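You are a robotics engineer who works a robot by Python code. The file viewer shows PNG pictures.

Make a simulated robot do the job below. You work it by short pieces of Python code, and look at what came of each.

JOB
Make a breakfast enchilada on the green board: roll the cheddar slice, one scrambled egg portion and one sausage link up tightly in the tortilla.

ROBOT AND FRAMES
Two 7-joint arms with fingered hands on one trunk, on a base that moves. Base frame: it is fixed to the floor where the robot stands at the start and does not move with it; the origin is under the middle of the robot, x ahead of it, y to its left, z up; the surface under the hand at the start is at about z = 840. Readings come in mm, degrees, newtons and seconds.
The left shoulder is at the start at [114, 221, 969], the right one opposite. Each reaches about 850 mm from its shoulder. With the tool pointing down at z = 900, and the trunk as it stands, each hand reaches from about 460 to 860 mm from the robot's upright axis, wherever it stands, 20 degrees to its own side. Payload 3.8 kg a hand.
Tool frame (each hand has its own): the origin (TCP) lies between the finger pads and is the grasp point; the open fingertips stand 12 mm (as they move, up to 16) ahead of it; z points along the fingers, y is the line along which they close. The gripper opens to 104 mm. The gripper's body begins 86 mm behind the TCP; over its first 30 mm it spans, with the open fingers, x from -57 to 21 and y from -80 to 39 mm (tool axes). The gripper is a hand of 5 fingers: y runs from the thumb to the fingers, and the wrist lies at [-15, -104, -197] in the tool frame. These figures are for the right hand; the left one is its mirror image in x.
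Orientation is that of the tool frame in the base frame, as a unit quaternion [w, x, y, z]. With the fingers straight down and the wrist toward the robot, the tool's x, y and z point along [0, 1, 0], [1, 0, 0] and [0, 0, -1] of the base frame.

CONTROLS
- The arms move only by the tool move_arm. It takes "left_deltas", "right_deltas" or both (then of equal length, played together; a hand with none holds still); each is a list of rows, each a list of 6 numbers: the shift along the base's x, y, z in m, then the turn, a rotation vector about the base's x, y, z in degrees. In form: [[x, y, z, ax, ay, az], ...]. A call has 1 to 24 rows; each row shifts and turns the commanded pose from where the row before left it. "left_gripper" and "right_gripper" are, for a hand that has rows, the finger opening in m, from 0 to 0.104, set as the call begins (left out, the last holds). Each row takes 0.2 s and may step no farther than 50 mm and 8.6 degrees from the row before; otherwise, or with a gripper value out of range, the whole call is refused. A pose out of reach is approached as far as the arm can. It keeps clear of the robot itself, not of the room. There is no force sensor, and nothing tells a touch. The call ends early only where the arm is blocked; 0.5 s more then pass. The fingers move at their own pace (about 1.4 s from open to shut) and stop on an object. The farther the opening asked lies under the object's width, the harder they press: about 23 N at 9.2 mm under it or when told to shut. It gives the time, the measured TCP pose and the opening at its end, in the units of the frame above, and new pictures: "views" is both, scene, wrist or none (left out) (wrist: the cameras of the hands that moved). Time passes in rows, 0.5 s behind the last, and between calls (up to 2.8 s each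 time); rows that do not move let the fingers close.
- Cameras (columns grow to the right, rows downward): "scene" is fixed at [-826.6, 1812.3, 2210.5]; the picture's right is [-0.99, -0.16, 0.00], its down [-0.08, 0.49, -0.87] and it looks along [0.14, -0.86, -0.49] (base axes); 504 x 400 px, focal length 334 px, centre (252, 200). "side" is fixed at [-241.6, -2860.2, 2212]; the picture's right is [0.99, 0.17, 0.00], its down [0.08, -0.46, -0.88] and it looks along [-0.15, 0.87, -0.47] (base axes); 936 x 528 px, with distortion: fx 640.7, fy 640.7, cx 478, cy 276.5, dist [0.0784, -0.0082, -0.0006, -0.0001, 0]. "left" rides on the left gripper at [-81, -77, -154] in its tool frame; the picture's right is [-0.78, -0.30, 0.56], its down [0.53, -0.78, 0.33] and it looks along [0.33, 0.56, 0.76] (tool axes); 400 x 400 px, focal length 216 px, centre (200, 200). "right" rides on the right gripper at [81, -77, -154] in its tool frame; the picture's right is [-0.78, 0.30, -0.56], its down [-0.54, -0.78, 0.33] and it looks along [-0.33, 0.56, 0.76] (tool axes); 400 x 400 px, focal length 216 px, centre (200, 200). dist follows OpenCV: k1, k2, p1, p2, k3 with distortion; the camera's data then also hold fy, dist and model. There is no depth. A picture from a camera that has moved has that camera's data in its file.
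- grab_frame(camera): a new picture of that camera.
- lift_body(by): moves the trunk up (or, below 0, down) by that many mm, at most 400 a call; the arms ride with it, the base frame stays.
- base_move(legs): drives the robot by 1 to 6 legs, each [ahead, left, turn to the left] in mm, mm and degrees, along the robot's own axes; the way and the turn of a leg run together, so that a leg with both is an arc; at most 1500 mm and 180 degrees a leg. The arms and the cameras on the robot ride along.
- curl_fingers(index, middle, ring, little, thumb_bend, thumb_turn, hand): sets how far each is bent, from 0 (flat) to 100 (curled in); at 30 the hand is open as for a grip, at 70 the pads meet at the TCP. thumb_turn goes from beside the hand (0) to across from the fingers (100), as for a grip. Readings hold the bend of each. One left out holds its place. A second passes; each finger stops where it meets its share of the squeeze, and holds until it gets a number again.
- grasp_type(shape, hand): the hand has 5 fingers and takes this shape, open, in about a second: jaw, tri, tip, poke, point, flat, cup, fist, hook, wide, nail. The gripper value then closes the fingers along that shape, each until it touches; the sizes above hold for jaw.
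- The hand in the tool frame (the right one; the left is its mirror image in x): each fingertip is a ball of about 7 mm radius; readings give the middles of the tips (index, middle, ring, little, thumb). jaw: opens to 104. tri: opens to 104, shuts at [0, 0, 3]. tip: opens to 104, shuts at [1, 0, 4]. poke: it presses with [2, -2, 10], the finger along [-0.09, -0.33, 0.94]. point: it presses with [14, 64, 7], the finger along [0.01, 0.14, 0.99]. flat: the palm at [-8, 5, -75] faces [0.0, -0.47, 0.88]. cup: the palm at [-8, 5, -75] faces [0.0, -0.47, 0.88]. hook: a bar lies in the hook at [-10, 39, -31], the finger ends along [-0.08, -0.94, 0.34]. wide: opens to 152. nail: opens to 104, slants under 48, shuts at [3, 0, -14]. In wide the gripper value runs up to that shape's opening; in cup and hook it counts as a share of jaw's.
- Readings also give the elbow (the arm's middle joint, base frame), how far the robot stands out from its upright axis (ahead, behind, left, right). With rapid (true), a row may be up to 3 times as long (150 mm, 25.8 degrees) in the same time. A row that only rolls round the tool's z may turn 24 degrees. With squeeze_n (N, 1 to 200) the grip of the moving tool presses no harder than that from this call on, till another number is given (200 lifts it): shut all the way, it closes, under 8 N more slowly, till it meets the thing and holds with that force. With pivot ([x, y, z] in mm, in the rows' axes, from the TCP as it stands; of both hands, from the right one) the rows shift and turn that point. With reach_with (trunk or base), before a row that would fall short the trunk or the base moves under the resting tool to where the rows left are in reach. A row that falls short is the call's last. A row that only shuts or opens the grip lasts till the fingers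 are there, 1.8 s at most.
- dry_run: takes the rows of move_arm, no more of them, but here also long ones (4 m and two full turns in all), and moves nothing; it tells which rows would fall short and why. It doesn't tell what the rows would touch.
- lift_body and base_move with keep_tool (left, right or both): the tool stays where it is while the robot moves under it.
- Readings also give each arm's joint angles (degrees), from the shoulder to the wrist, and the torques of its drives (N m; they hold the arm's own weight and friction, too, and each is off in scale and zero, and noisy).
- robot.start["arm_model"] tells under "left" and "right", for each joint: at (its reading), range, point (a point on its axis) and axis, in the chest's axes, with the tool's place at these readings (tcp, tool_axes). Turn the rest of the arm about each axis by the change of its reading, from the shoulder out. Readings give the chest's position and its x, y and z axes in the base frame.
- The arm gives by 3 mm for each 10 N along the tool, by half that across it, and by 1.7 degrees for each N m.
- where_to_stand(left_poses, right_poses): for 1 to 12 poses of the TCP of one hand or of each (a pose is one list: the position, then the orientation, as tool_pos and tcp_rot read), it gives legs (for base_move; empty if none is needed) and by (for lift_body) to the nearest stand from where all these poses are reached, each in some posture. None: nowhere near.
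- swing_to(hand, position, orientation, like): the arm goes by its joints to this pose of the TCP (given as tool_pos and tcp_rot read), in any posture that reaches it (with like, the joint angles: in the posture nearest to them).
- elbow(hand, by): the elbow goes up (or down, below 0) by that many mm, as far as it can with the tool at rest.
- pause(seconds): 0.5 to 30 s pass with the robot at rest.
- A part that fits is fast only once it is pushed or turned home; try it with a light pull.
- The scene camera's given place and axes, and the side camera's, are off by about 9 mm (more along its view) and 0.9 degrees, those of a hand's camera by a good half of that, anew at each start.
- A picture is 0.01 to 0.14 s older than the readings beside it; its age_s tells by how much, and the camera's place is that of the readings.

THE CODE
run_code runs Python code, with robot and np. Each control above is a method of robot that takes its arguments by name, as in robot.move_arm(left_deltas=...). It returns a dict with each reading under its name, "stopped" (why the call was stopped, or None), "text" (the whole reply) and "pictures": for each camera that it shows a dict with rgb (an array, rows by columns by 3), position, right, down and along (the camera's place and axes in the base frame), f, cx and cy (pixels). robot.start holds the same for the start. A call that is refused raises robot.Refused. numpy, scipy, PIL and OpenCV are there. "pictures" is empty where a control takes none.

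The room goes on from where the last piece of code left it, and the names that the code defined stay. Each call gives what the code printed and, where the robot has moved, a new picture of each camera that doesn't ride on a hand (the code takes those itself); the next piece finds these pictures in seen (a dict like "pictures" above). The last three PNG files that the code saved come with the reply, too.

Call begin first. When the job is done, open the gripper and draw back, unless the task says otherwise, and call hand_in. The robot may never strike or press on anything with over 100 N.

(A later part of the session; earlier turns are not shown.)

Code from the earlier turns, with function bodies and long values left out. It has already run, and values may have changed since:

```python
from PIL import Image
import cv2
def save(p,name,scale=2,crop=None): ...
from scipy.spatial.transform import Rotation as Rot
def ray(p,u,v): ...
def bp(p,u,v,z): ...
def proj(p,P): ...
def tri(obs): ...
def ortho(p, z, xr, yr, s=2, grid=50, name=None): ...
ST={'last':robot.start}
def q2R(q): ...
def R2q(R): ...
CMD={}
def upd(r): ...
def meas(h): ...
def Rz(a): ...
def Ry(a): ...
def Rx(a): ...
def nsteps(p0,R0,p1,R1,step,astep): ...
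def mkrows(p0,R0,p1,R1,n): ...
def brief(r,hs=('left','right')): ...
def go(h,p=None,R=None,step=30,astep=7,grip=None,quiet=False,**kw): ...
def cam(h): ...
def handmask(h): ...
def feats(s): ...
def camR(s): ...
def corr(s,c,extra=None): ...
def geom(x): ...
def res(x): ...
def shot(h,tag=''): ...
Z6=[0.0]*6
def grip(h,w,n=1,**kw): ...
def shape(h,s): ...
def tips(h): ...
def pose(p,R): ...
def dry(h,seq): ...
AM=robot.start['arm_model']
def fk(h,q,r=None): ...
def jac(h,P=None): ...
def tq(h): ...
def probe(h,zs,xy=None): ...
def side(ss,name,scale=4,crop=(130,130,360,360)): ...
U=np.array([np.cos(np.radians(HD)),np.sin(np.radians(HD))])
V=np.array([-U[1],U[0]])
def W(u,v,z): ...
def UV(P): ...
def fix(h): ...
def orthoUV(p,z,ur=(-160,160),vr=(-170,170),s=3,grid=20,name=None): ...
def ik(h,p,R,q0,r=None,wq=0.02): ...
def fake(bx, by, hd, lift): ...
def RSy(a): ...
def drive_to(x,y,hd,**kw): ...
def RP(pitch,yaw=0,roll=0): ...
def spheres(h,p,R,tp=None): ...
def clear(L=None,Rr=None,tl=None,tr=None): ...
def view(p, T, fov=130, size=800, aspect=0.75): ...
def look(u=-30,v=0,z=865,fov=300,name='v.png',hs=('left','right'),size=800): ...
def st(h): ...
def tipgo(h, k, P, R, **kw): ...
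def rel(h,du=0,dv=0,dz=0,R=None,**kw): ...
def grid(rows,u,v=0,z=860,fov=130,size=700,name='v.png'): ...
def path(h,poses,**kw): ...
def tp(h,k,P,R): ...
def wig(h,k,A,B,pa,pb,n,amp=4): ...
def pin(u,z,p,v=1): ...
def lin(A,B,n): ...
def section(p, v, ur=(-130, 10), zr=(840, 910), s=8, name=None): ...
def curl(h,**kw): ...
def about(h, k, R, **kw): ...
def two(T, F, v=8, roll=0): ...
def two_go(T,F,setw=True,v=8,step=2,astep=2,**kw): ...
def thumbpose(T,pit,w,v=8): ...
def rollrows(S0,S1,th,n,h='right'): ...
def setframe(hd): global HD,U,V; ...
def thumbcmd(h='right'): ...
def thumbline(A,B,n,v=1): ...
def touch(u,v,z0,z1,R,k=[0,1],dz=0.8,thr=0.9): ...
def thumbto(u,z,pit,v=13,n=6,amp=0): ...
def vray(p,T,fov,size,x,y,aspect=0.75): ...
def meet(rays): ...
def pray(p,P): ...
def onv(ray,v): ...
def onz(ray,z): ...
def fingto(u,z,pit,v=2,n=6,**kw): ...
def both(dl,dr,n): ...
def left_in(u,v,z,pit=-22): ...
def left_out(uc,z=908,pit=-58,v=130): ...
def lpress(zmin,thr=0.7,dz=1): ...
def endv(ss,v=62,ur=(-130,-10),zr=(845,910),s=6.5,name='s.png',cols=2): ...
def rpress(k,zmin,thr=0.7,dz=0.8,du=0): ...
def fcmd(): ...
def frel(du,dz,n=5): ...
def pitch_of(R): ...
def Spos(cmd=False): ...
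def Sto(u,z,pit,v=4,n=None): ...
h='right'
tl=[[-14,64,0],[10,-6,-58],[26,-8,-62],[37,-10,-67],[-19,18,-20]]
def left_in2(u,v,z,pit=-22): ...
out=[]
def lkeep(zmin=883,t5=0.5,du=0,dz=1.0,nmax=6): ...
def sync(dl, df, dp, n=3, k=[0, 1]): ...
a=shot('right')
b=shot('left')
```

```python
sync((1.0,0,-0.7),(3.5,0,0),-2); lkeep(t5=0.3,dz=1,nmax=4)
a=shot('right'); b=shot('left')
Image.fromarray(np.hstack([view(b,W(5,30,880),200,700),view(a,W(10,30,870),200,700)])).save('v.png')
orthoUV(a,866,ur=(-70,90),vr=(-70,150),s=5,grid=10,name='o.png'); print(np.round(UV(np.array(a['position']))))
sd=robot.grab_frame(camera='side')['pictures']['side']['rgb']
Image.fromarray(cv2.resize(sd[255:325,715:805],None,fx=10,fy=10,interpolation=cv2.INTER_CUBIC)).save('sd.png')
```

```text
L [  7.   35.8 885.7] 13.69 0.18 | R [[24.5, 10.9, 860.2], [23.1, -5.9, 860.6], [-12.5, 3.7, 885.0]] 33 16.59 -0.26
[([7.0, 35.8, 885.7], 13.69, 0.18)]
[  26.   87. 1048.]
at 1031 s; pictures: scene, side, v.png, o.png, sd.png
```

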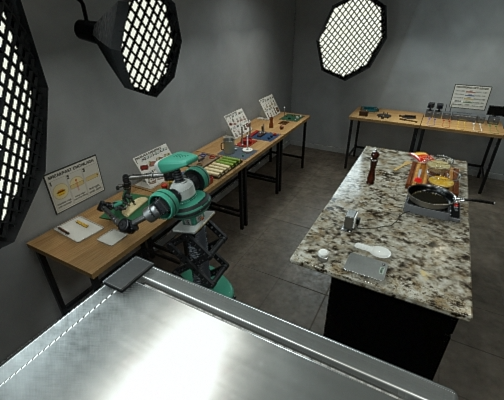

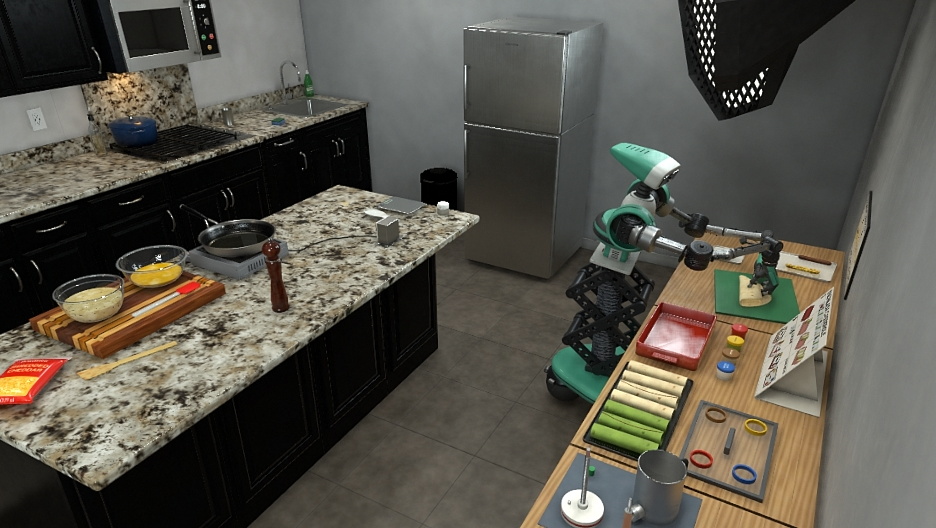

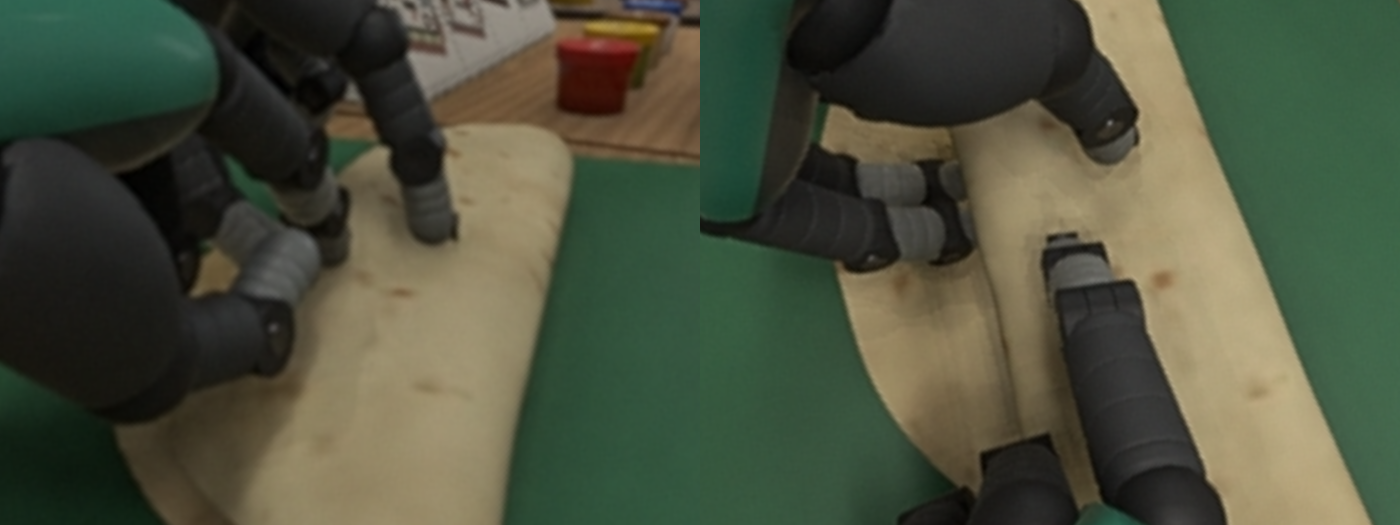

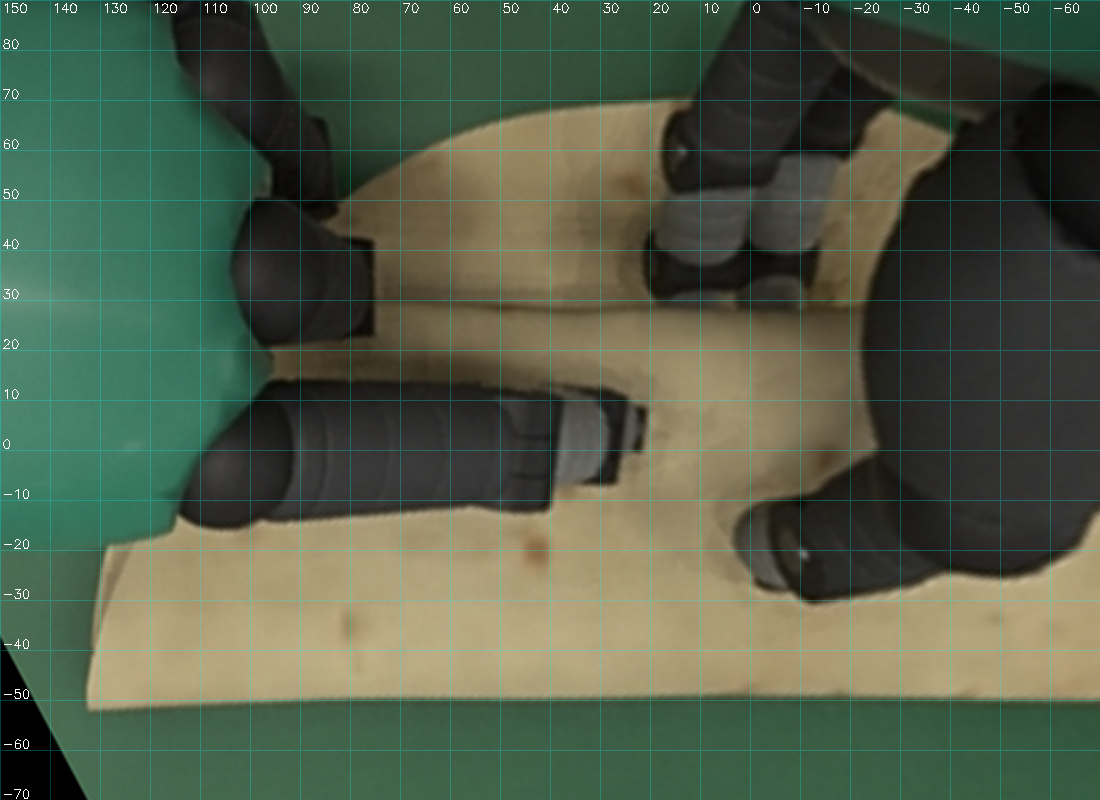

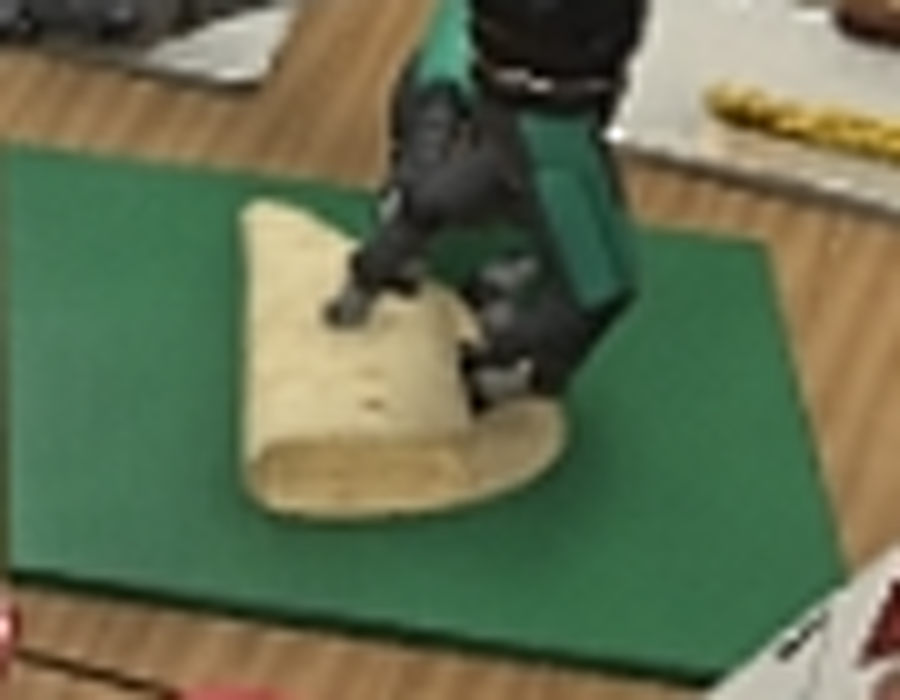

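```python
sync((0,0,0),(0.5,0,1.0),9,n=4)
upd(robot.move_arm(right_deltas=[Z6],squeeze_n=3))
curl(h,thumb_bend=66); st(h); print(ST['last']['right_fingertips'],ST['last']['right_bend'])
upd(robot.pause(seconds=1)); st(h); print(ST['last']['right_fingertips'],ST['last']['right_bend']); st('left')
a=shot('right'); b=shot('left')
Image.fromarray(np.hstack([view(b,W(5,30,880),160,700),view(a,W(10,30,870),160,700)])).save('v.png')
```

```text
L [  6.7  35.8 885.4] 14.27 0.11 | R [[26.2, 11.9, 862.3], [25.0, -5.6, 864.0], [-5.7, 4.8, 892.1]] 42 16.79 0.08
right tcp [ 16.2   5.4 876.5] err [3.5 0.6 2.1] w 24.6 tips [[25.7, 11.9, 862.6], [24.6, -5.9, 863.5], [55.1, -19.4, 928.0], [-3.1, 4.6, 888.0]] tq [16.19, -0.06, 3.44, 1.43, 0.07, 0.01, 0.05] elb [ 246. -379. 1093.]
[[6.6, 16.3, 4.1], [-11.2, 15.0, 4.1], [-24.7, -5.0, -64.4], [-36.8, -6.4, -69.8], [-0.9, -22.1, 4.2]] [63.0, 64.0, 100.0, 100.0, 63.0, 100.0]
right tcp [ 16.4   5.3 876.5] err [3.7 0.5 2.1] w 22.9 tips [[25.9, 11.9, 862.6], [25.8, -4.7, 865.2], [55.3, -19.4, 928.0], [-1.6, 3.2, 887.3]] tq [16.39, -0.57, 3.49, 1.42, -0.01, -0.1, -0.02] elb [ 246. -379. 1093.]
[[6.6, 16.3, 4.1], [-10.0, 14.6, 2.2], [-24.7, -5.0, -64.4], [-36.8, -6.4, -69.8], [-2.2, -20.6, 3.9]] [63.0, 64.0, 100.0, 100.0, 64.0, 100.0]
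left tcp [ 22.5  95.  859.9] err [ 1.2 -1.3 -2.7] w 96.2 tips [[9.7, 38.4, 883.8], [33.1, 123.2, 910.0], [47.6, 128.1, 913.1], [4.2, 77.3, 896.8]] tq [15.15, 0.62, 4.81, 3.93, 0.58, 0.09, 0.13] elb [310. 149. 974.]
at 1036 s; pictures: scene, side, v.png
```

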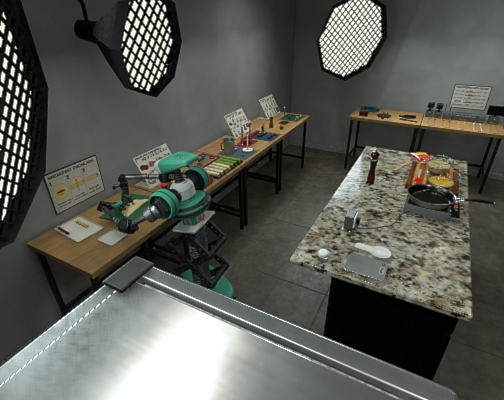

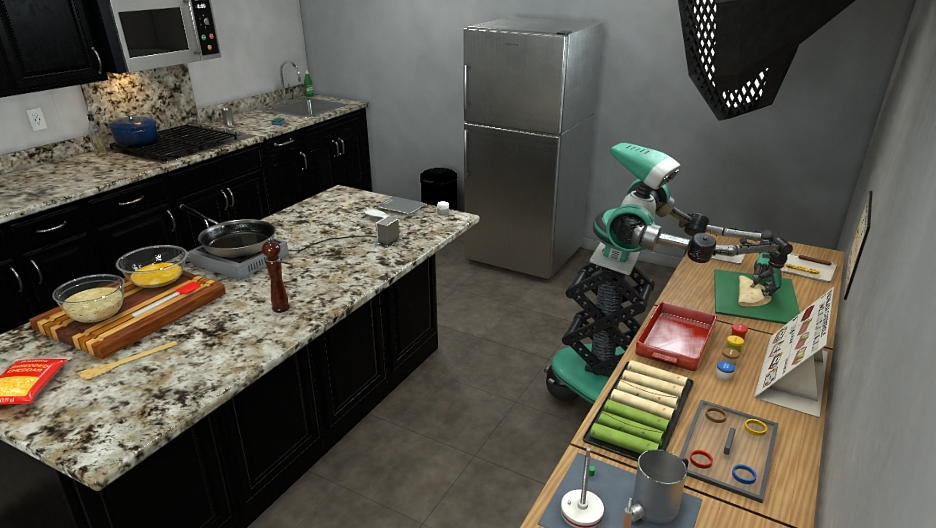

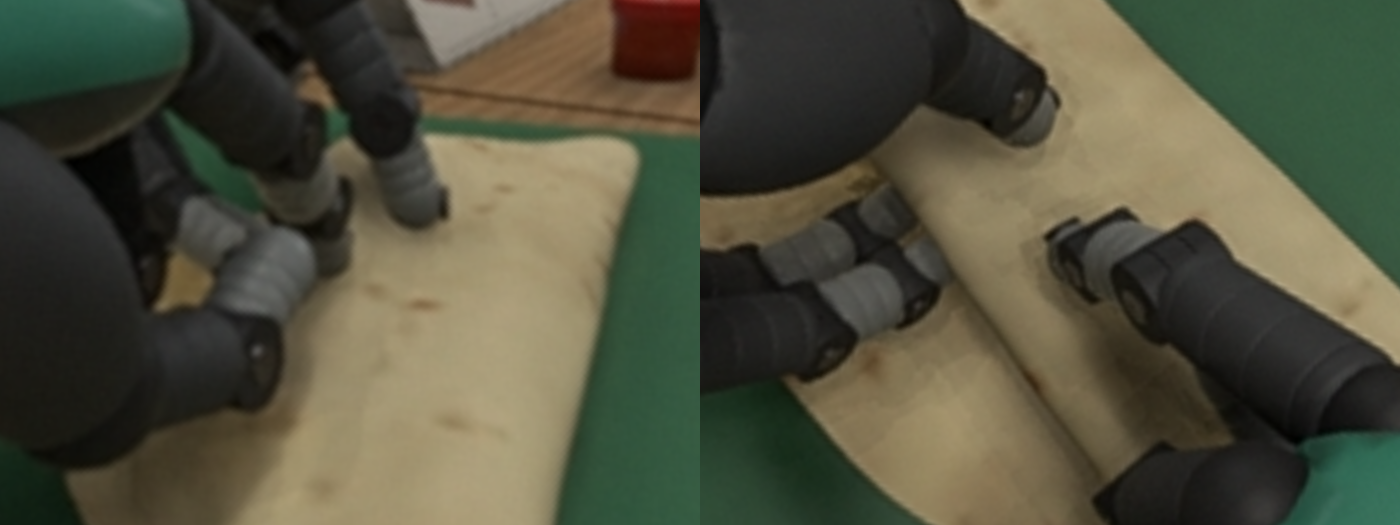

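```python
left_out(-36,z=900)
st(h); print(ST['last']['left_joint angles'])
b3=shot('left'); a=shot('right')
ims=[section(b3,v,ur=(-60,40),zr=(840,905),s=7) for v in (72,20)]
Image.fromarray(np.hstack(ims)).save('s.png')
orthoUV(a,866,ur=(-70,90),vr=(-70,150),s=5,grid=10,name='o.png'); print(np.round(UV(np.array(a['position']))),np.round(UV(np.array(b3['position']))))
```

```text
left tcp [ 48.6 131.  899.5] err [ 0.6  1.  -0.5] w 0.0 tips [[44.0, 183.2, 926.7], [59.5, 182.5, 923.8], [74.6, 189.8, 924.6], [30.7, 138.5, 925.2]] tq [16.05, -0.13, 2.59, 5.59, 1.19, -0.28, 0.19] elb [314. 115. 978.]
(88, 12, 56, 866, 850)
right tcp [ 16.4   5.3 876.5] err [3.7 0.5 2.1] w 22.0 tips [[25.9, 11.9, 862.6], [25.8, -4.7, 865.2], [55.3, -19.4, 928.0], [-0.8, 4.3, 887.5]] tq [16.37, -0.84, 3.48, 1.33, 0.03, 0.02, -0.04] elb [ 246. -379. 1093.]
[61.6, 14.5, -20.6, 34.0, 120.3, -89.4, -96.2]
[  56.   88. 1048.] [-35. 299. 915.]
at 1043 s; pictures: scene, side, s.png, o.png
```

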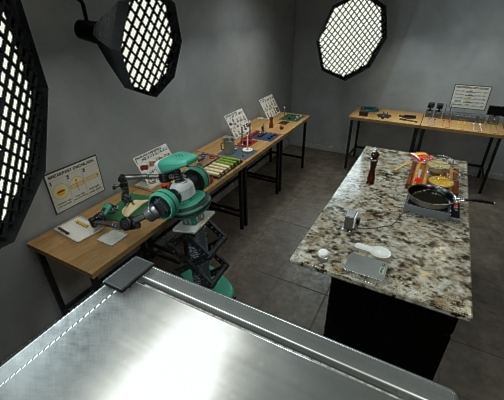

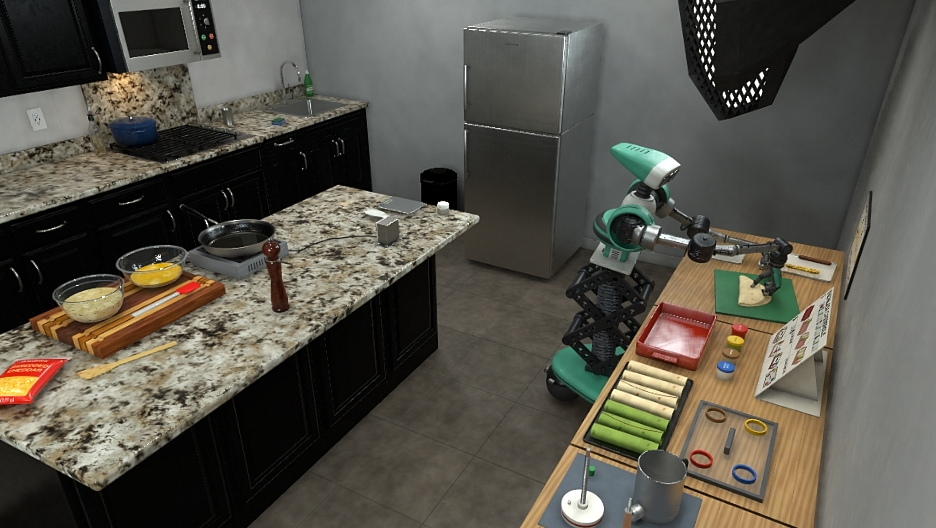

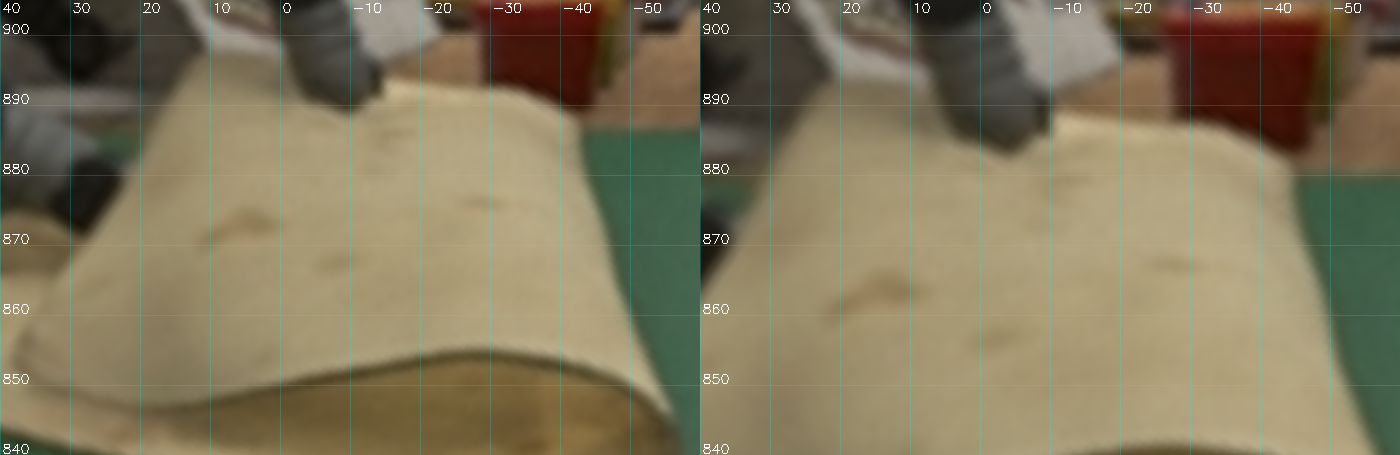

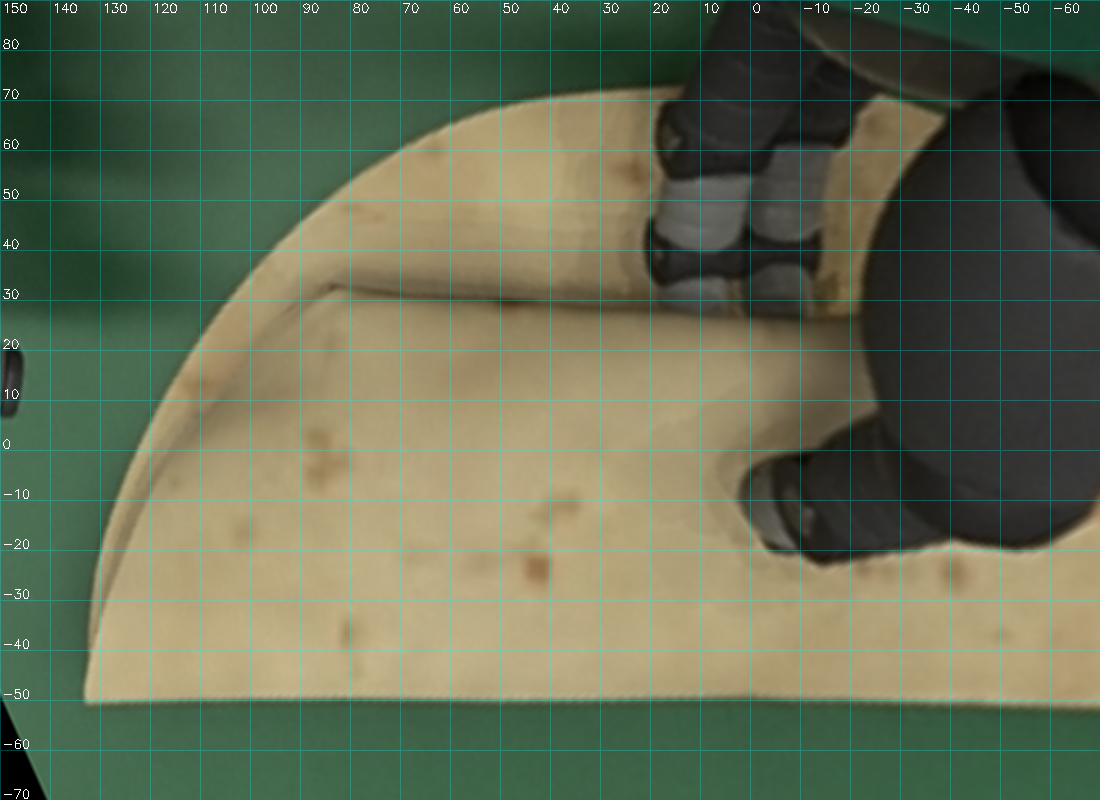

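```python
q=np.array(ST['last']['left_joint angles']); t=np.array([-14,64,0.])
for yaw in (-90,-75,-60):
  for u in (40,55,65):
    R=RP(-22,yaw); p=W(u,45,862)-R.apply(t)
    qq,e1,e2=ik('left',p,R,q); print(yaw,u,np.round(qq),round(e1,1),round(e2,1),np.round(fk('left',qq)[2][3]),clear(L=(p,R),tl=tl))
print(AM['left']['range'])
```

```text
-90 40 [ 66.  16. -38.  47.  97. -78. -79.] 0.0 0.0 [321. 114. 990.] (13, 0, 1, 852, 850)
-90 55 [ 70.  13. -39.  36.  97. -78. -84.] 0.0 0.0 [ 330.   94. 1009.] (14, 0, 2, 852, 850)
-90 65 [ 75.   9. -39.  26.  98. -79. -88.] 0.0 0.0 [ 336.   75. 1029.] (14, 0, 4, 852, 850)
-75 40 [ 52.  23. -33.  73.  86. -65. -58.] 0.0 0.0 [283. 162. 943.] (13, 0, 1, 852, 850)
-75 55 [ 55.  22. -34.  67.  88. -65. -61.] 0.0 0.0 [293. 152. 952.] (14, 0, 2, 852, 850)
-75 65 [ 57.  21. -35.  64.  89. -65. -62.] 0.0 0.0 [299. 145. 959.] (14, 0, 4, 852, 850)
-60 40 [ 37.  19. -21.  90.  63. -62. -39.] 0.0 0.0 [234. 157. 895.] (13, 0, 1, 852, 850)
-60 55 [ 41.  19. -23.  86.  65. -60. -40.] 0.0 0.0 [246. 155. 904.] (14, 0, 2, 852, 850)
-60 65 [ 43.  19. -25.  83.  66. -59. -41.] 0.0 0.0 [254. 153. 911.] (14, 0, 4, 852, 850)
[[-66.0, 170.0], [-23.0, 147.0], [-147.0, 147.0], [2.0, 144.0], [-164.0, 164.0], [-115.0, 115.0], [-172.0, 172.0]]
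at 1043 s; pictures: none, as the robot has not moved
```

```python
def left_in2(u,v,z,pit=-22,yaw=-80):
    go('left',W(u+20,150,925),RP(-38,yaw),step=15,astep=5,quiet=True); print(clear())
    shape('left','point'); fix('left')
    t=np.array([-14,64,0.]); R=RP(pit,yaw)
    go('left',W(u,v+22,z+22)-R.apply(t),R,step=15,astep=5,quiet=True); print(clear(),ST['last']['left_fingertips'][0])
    tipgo('left',0,W(u,v,z),R,step=6,quiet=True); st('left'); print(clear())
def lto(u,v,z,step=4):
    P=UV(tips('left'))[0]; rel('left',du=u-P[0],dv=v-P[1],dz=z-P[2],step=step,quiet=True)
def lprobe(u,v,z0,zmin,drop=0.3,dz=1.2):
    lto(u,v,z0); t0=ST['last']['left_joint torques'][4]; out=[]
    while True:
        rel('left',dz=-dz,step=3,quiet=True); q=ST['last']['left_joint torques']; P=UV(tips('left'))[0]
        out.append((round(P[0],1),round(P[2],1),round(t0-q[4],2)))
        if t0-q[4]>drop or P[2]<zmin: break
    print(u,[tuple(map(float,o)) for o in out]); return P
left_in2(14,40,895)
lprobe(14,40,888,874); rel('left',dz=9,step=5,quiet=True)
lprobe(0,40,890,878); st(h)
a=shot('right'); b=shot('left')
Image.fromarray(np.hstack([view(b,W(5,30,880),160,700),view(a,W(10,30,870),160,700)])).save('v.png')
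```

```text
(65, 12, 56, 922, 850)
(30, 0, 36, 906, 850) [-13.3, 62.4, -0.1]
left tcp [ 17.9  98.2 870.9] err [ 0.8 -1.  -0.6] w 0.0 tips [[14.7, 39.0, 894.5], [23.0, 127.6, 921.1], [36.4, 135.1, 925.4], [3.8, 76.7, 908.0]] tq [14.27, 1.1, 6.41, 4.35, 0.89, 0.5, 0.15] elb [296. 182. 965.]
(17, 0, 33, 885, 850)
14 [(13.5, 889.2, 0.03), (14.0, 887.8, 0.01), (13.0, 886.9, 0.01), (13.8, 884.2, 0.09), (12.7, 883.7, 0.35)]
0 [(-1.6, 889.1, 0.03), (-1.5, 887.3, 0.12), (-1.4, 886.9, 0.14), (-0.1, 886.3, 0.04), (-0.7, 886.6, 0.14), (-1.4, 885.6, 0.28), (-1.5, 884.2, 0.44)]
right tcp [ 16.3   5.4 876.5] err [3.6 0.6 2.1] w 21.7 tips [[25.8, 11.9, 862.6], [25.7, -4.7, 865.2], [55.2, -19.4, 928.0], [-1.0, 4.4, 887.5]] tq [16.49, -0.89, 3.51, 1.47, 0.08, -0.12, 0.0] elb [ 247. -379. 1091.]
at 1058 s; pictures: scene, side, v.png
```

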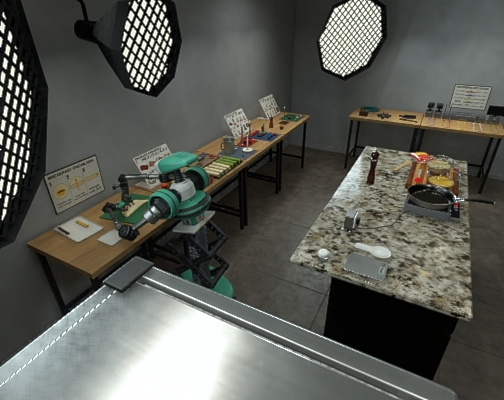

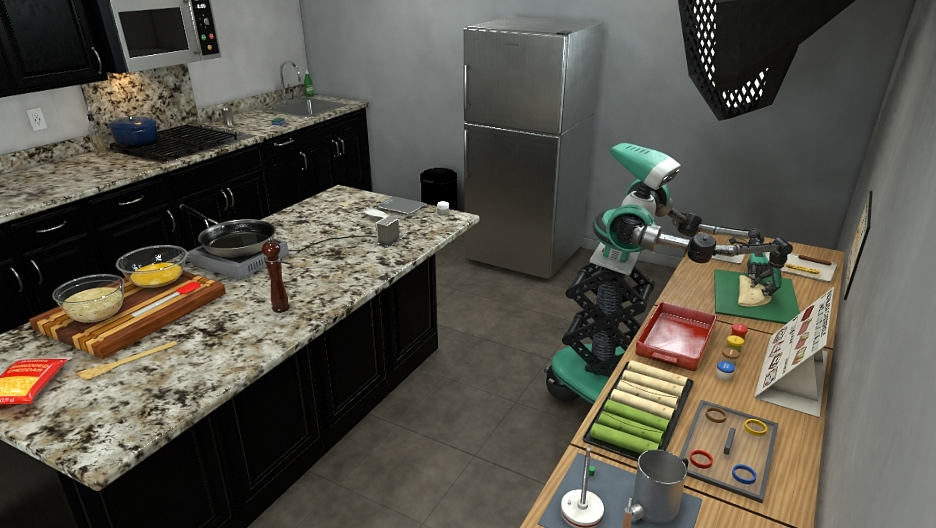

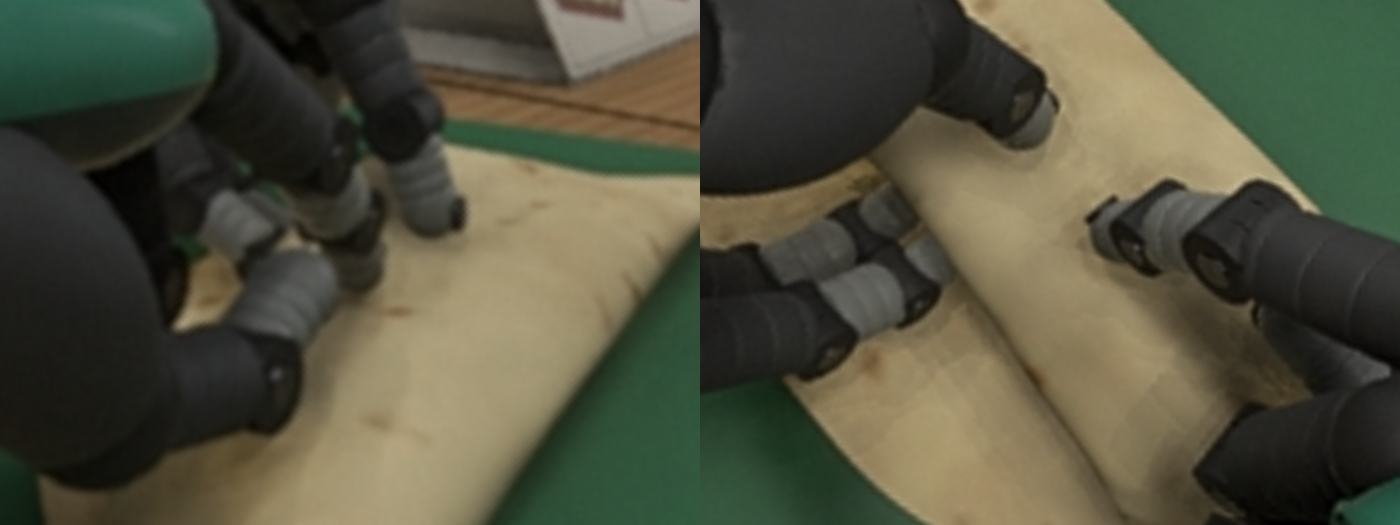

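```python
lkeep(t5=0.42,dz=0.8,nmax=3,zmin=882)
curl(h,thumb_bend=56); print(ST['last']['right_bend'])
S=[]
for dz in (0.4,0,-1.0):
    sync((7.5,0,dz),(3.3,0,0),-1.5,n=4); lkeep(t5=0.55,dz=0.8,nmax=2,zmin=881)
    S.append(shot('right'))
Image.fromarray(np.hstack([orthoUV(x,866,ur=(-70,90),vr=(-50,140),s=3,grid=10) for x in S])).save('o.png')
a=S[-1]; b=shot('left')
Image.fromarray(np.hstack([view(b,W(15,30,880),160,700),view(a,W(20,30,870),160,700)])).save('v.png')
```

```text
[([-1.5, 38.5, 884.2], 13.24, 0.43), ([-1.9, 38.6, 884.1], 12.29, 0.17)]
[63.0, 65.0, 100.0, 100.0, 59.0, 100.0]
L [  6.6  40.  885.5] 12.77 -0.11 | R [[26.4, 11.3, 860.9], [25.0, -4.9, 862.4], [-5.4, 1.7, 888.4]] 40 17.19 -0.19
[([6.6, 40.0, 885.5], 12.77, -0.11)]
L [ 12.5  39.1 884.1] 12.38 -0.23 | R [[30.7, 10.8, 860.5], [29.3, -5.4, 862.0], [-1.6, 1.3, 887.4]] 39 17.96 0.04
[([12.5, 39.1, 884.1], 12.38, -0.23)]
L [ 19.9  39.9 884.5] 12.75 -0.47 | R [[32.3, 11.7, 860.9], [31.9, -3.9, 862.2], [-2.4, 3.0, 887.4]] 38 18.23 -0.11
[([19.9, 39.9, 884.5], 12.75, -0.47)]
at 1065 s; pictures: scene, side, o.png, v.png
```

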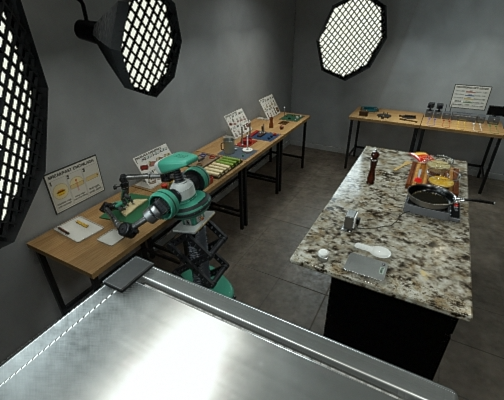

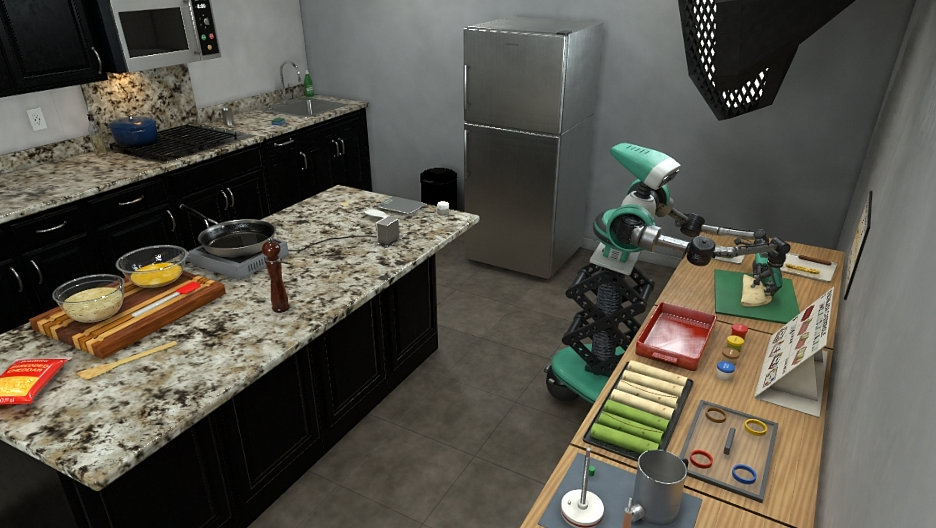

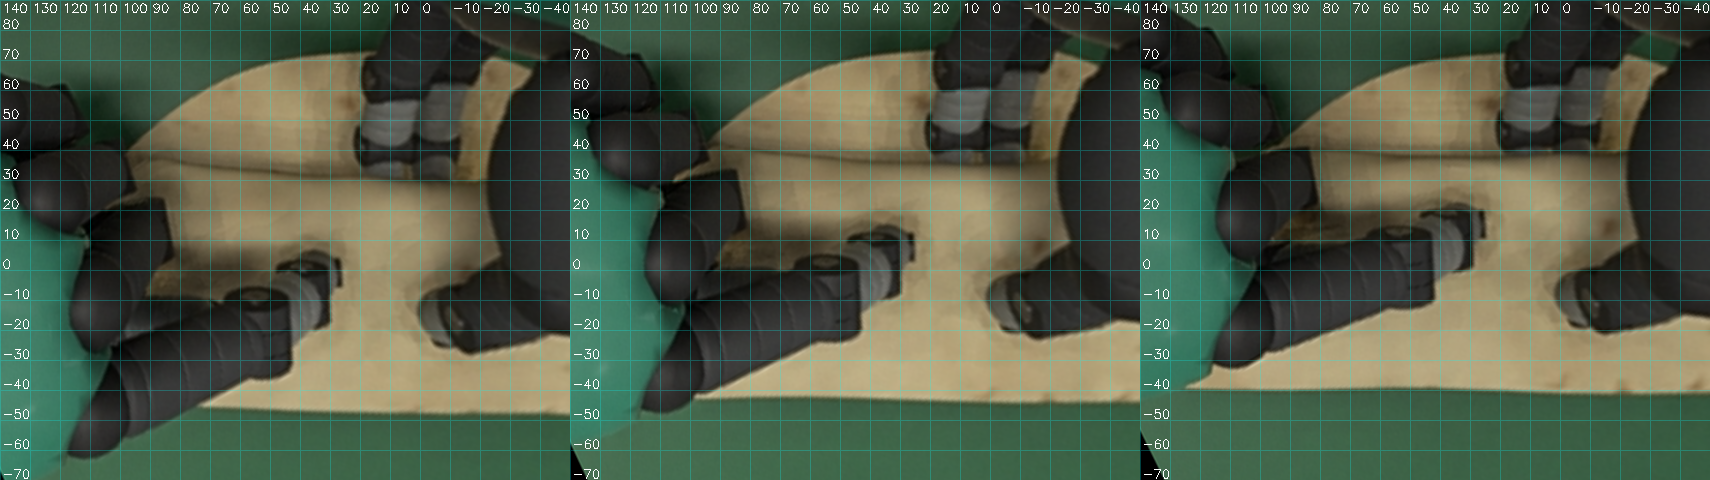

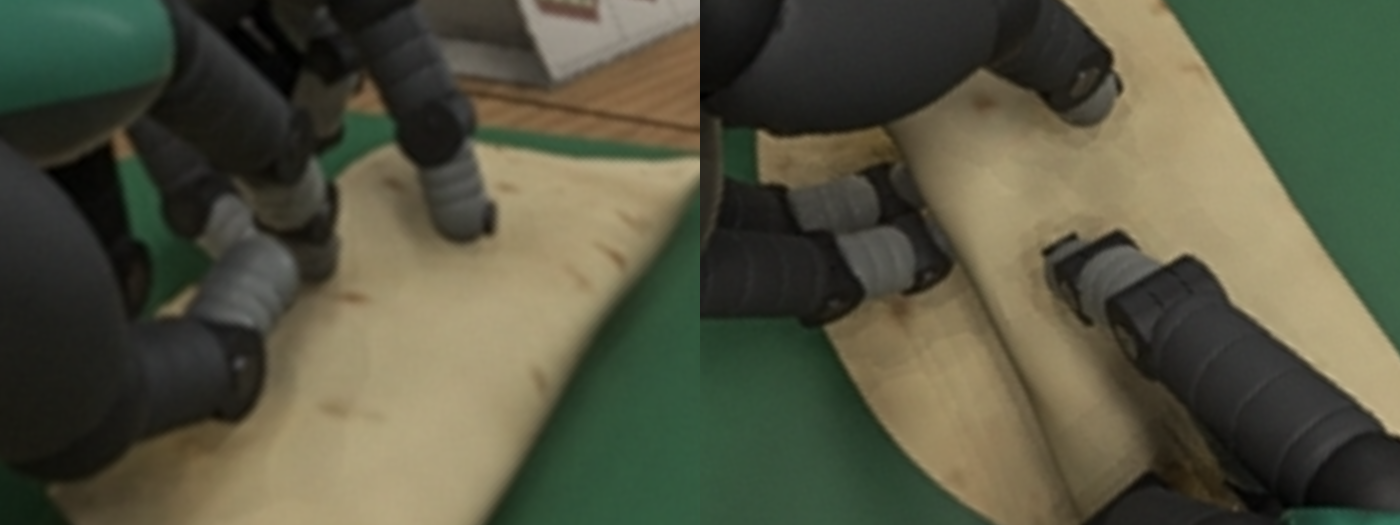

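```python
rel('left',dz=0.7,quiet=True)
sync((0,0,0),(1,0,1.2),4,n=3)
curl(h,thumb_bend=65); upd(robot.pause(seconds=0.5)); st(h); print(ST['last']['right_fingertips'],ST['last']['right_bend'])
rel('left',dz=10,step=2.5,quiet=True); st('left'); st(h)
a=shot('right'); b=shot('left')
orthoUV(a,866,ur=(-70,90),vr=(-70,150),s=5,grid=10,name='o.png')
Image.fromarray(np.hstack([view(b,W(15,30,880),160,700),view(a,W(20,30,870),160,700)])).save('v.png')
```

```text
L [ 20.5  39.9 885. ] 12.36 -0.42 | R [[34.2, 10.6, 861.3], [33.6, -6.3, 863.2], [1.0, 2.3, 889.8]] 41 19.22 -0.1
right tcp [ 24.1   4.4 875.4] err [ 0.7 -0.4 -0.2] w 23.5 tips [[33.9, 10.5, 861.6], [33.5, -5.8, 863.6], [62.8, -20.3, 927.1], [5.8, 3.0, 886.2]] tq [18.5, 0.01, 3.42, 1.66, -0.21, 0.45, 0.03] elb [ 251. -363. 1098.]
[[6.1, 16.5, 3.9], [-10.2, 14.8, 2.7], [-24.7, -5.0, -64.4], [-36.8, -6.4, -69.8], [-1.4, -20.9, 3.9]] [62.0, 65.0, 100.0, 100.0, 64.0, 100.0]
left tcp [ 24.2  99.8 867.3] err [-0.5 -0.9 -0.2] w 95.8 tips [[20.0, 43.3, 887.4], [29.2, 128.8, 917.8], [42.6, 136.3, 922.1], [10.1, 77.8, 904.2]] tq [15.09, 0.89, 5.67, 4.06, 0.85, 0.38, 0.13] elb [299. 175. 965.]
right tcp [ 24.8   4.5 875.5] err [ 1.4 -0.3 -0.1] w 23.3 tips [[34.6, 10.6, 861.7], [34.2, -5.7, 863.7], [63.5, -20.2, 927.2], [6.5, 3.1, 886.3]] tq [17.98, -0.31, 3.45, 1.47, -0.11, 0.33, 0.02] elb [ 251. -363. 1098.]
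at 1070 s; pictures: scene, side, o.png, v.png
```

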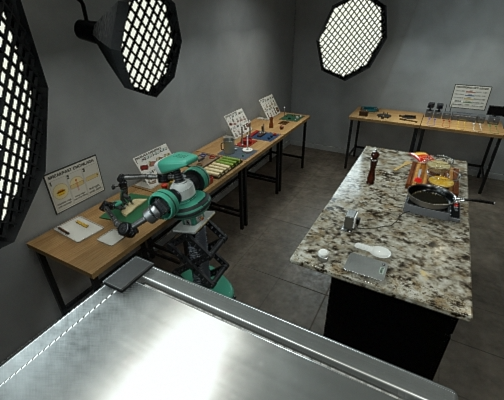

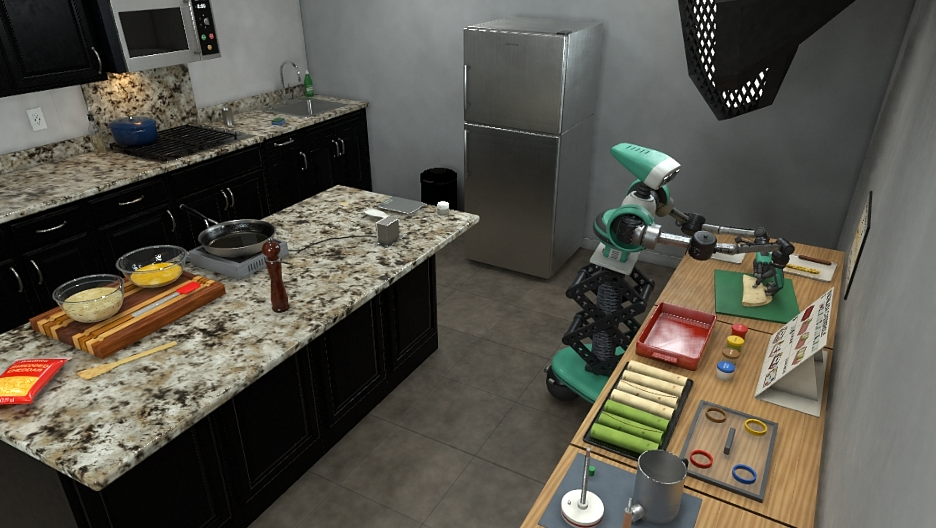

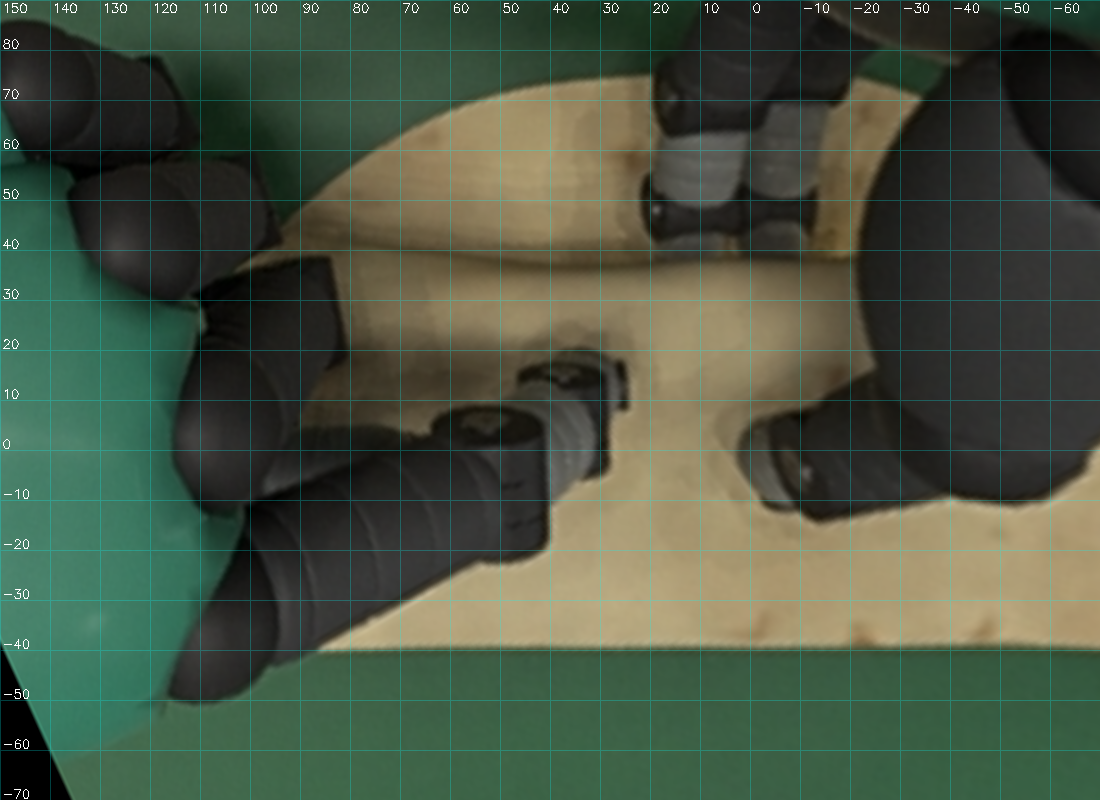

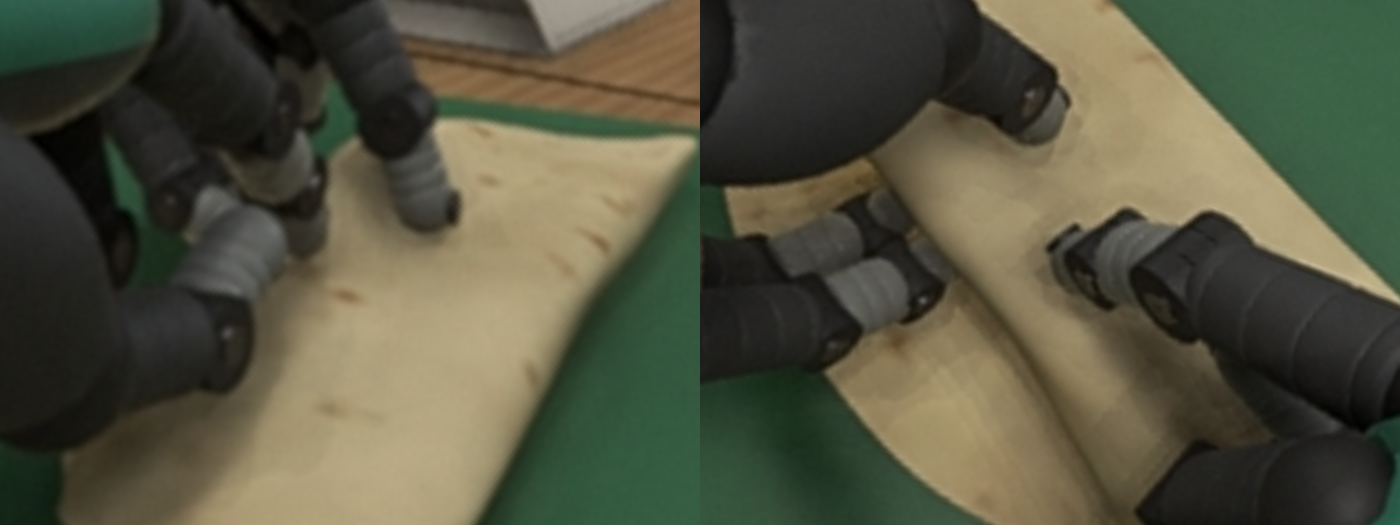

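```python
rel('left',dz=15,step=5,quiet=True); fix('left')
R=RP(-13,-85)
print(clear(L=tp('left',0,W(59,46,900),R)),clear(L=tp('left',0,W(59,46,861),R)))
tipgo('left',0,W(59,47,900),R,step=8,astep=3,quiet=True); st('left'); print(ST['last']['left_joint angles'])
lto(59,45,872); st('left')
lprobe(59,44,865,857,drop=0.5,dz=1.2); st('left'); st(h)
a=shot('right'); b=shot('left')
Image.fromarray(np.hstack([view(b,W(25,30,870),200,700),view(a,W(30,30,870),200,700)])).save('v.png')
```

```text
(19, 0, 5, 890, 852) (16, 0, 2, 851, 852)
left tcp [ 70.1 110.1 884.6] err [ 2.2  1.4 -1.6] w 0.1 tips [[60.8, 48.6, 898.8], [78.7, 130.9, 938.5], [92.8, 136.5, 943.4], [54.5, 84.5, 918.4]] tq [16.45, 0.07, 4.99, 4.29, 0.79, 0.35, 0.17] elb [ 335.  121. 1018.]
[72.1, 18.7, -43.8, 52.8, 92.2, -76.8, -65.1]
left tcp [ 65.8 106.2 858.2] err [-0.2  1.1 -1.2] w 0.1 tips [[56.9, 44.7, 872.4], [74.4, 127.1, 912.1], [88.5, 132.7, 917.0], [50.4, 80.6, 892.0]] tq [16.63, -0.76, 5.02, 4.09, 0.88, 0.26, 0.11] elb [ 328.  120. 1006.]
59 [(60.0, 864.2, 0.0), (60.1, 862.4, -0.01), (60.6, 860.5, -0.01), (61.2, 860.4, -0.01), (59.4, 859.9, 0.14), (59.3, 859.4, 0.14), (59.7, 860.5, 0.4), (59.6, 860.1, 0.58)]
left tcp [ 68.7 105.6 844. ] err [0.6 1.1 1.6] w 0.1 tips [[59.6, 43.4, 860.1], [77.2, 126.8, 897.8], [91.3, 132.4, 902.7], [53.3, 80.1, 878.0]] tq [14.47, -0.19, 3.49, 2.95, 0.34, -0.02, 0.01] elb [ 329.  113. 1005.]
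right tcp [ 24.7   4.4 875.5] err [ 1.3 -0.4 -0.1] w 23.2 tips [[34.6, 10.5, 861.7], [34.1, -5.8, 863.7], [63.3, -20.3, 927.3], [6.6, 3.5, 885.8]] tq [17.65, -0.7, 3.01, 1.52, -0.17, 0.22, 0.05] elb [ 252. -364. 1096.]
at 1080 s; pictures: scene, side, v.png
```

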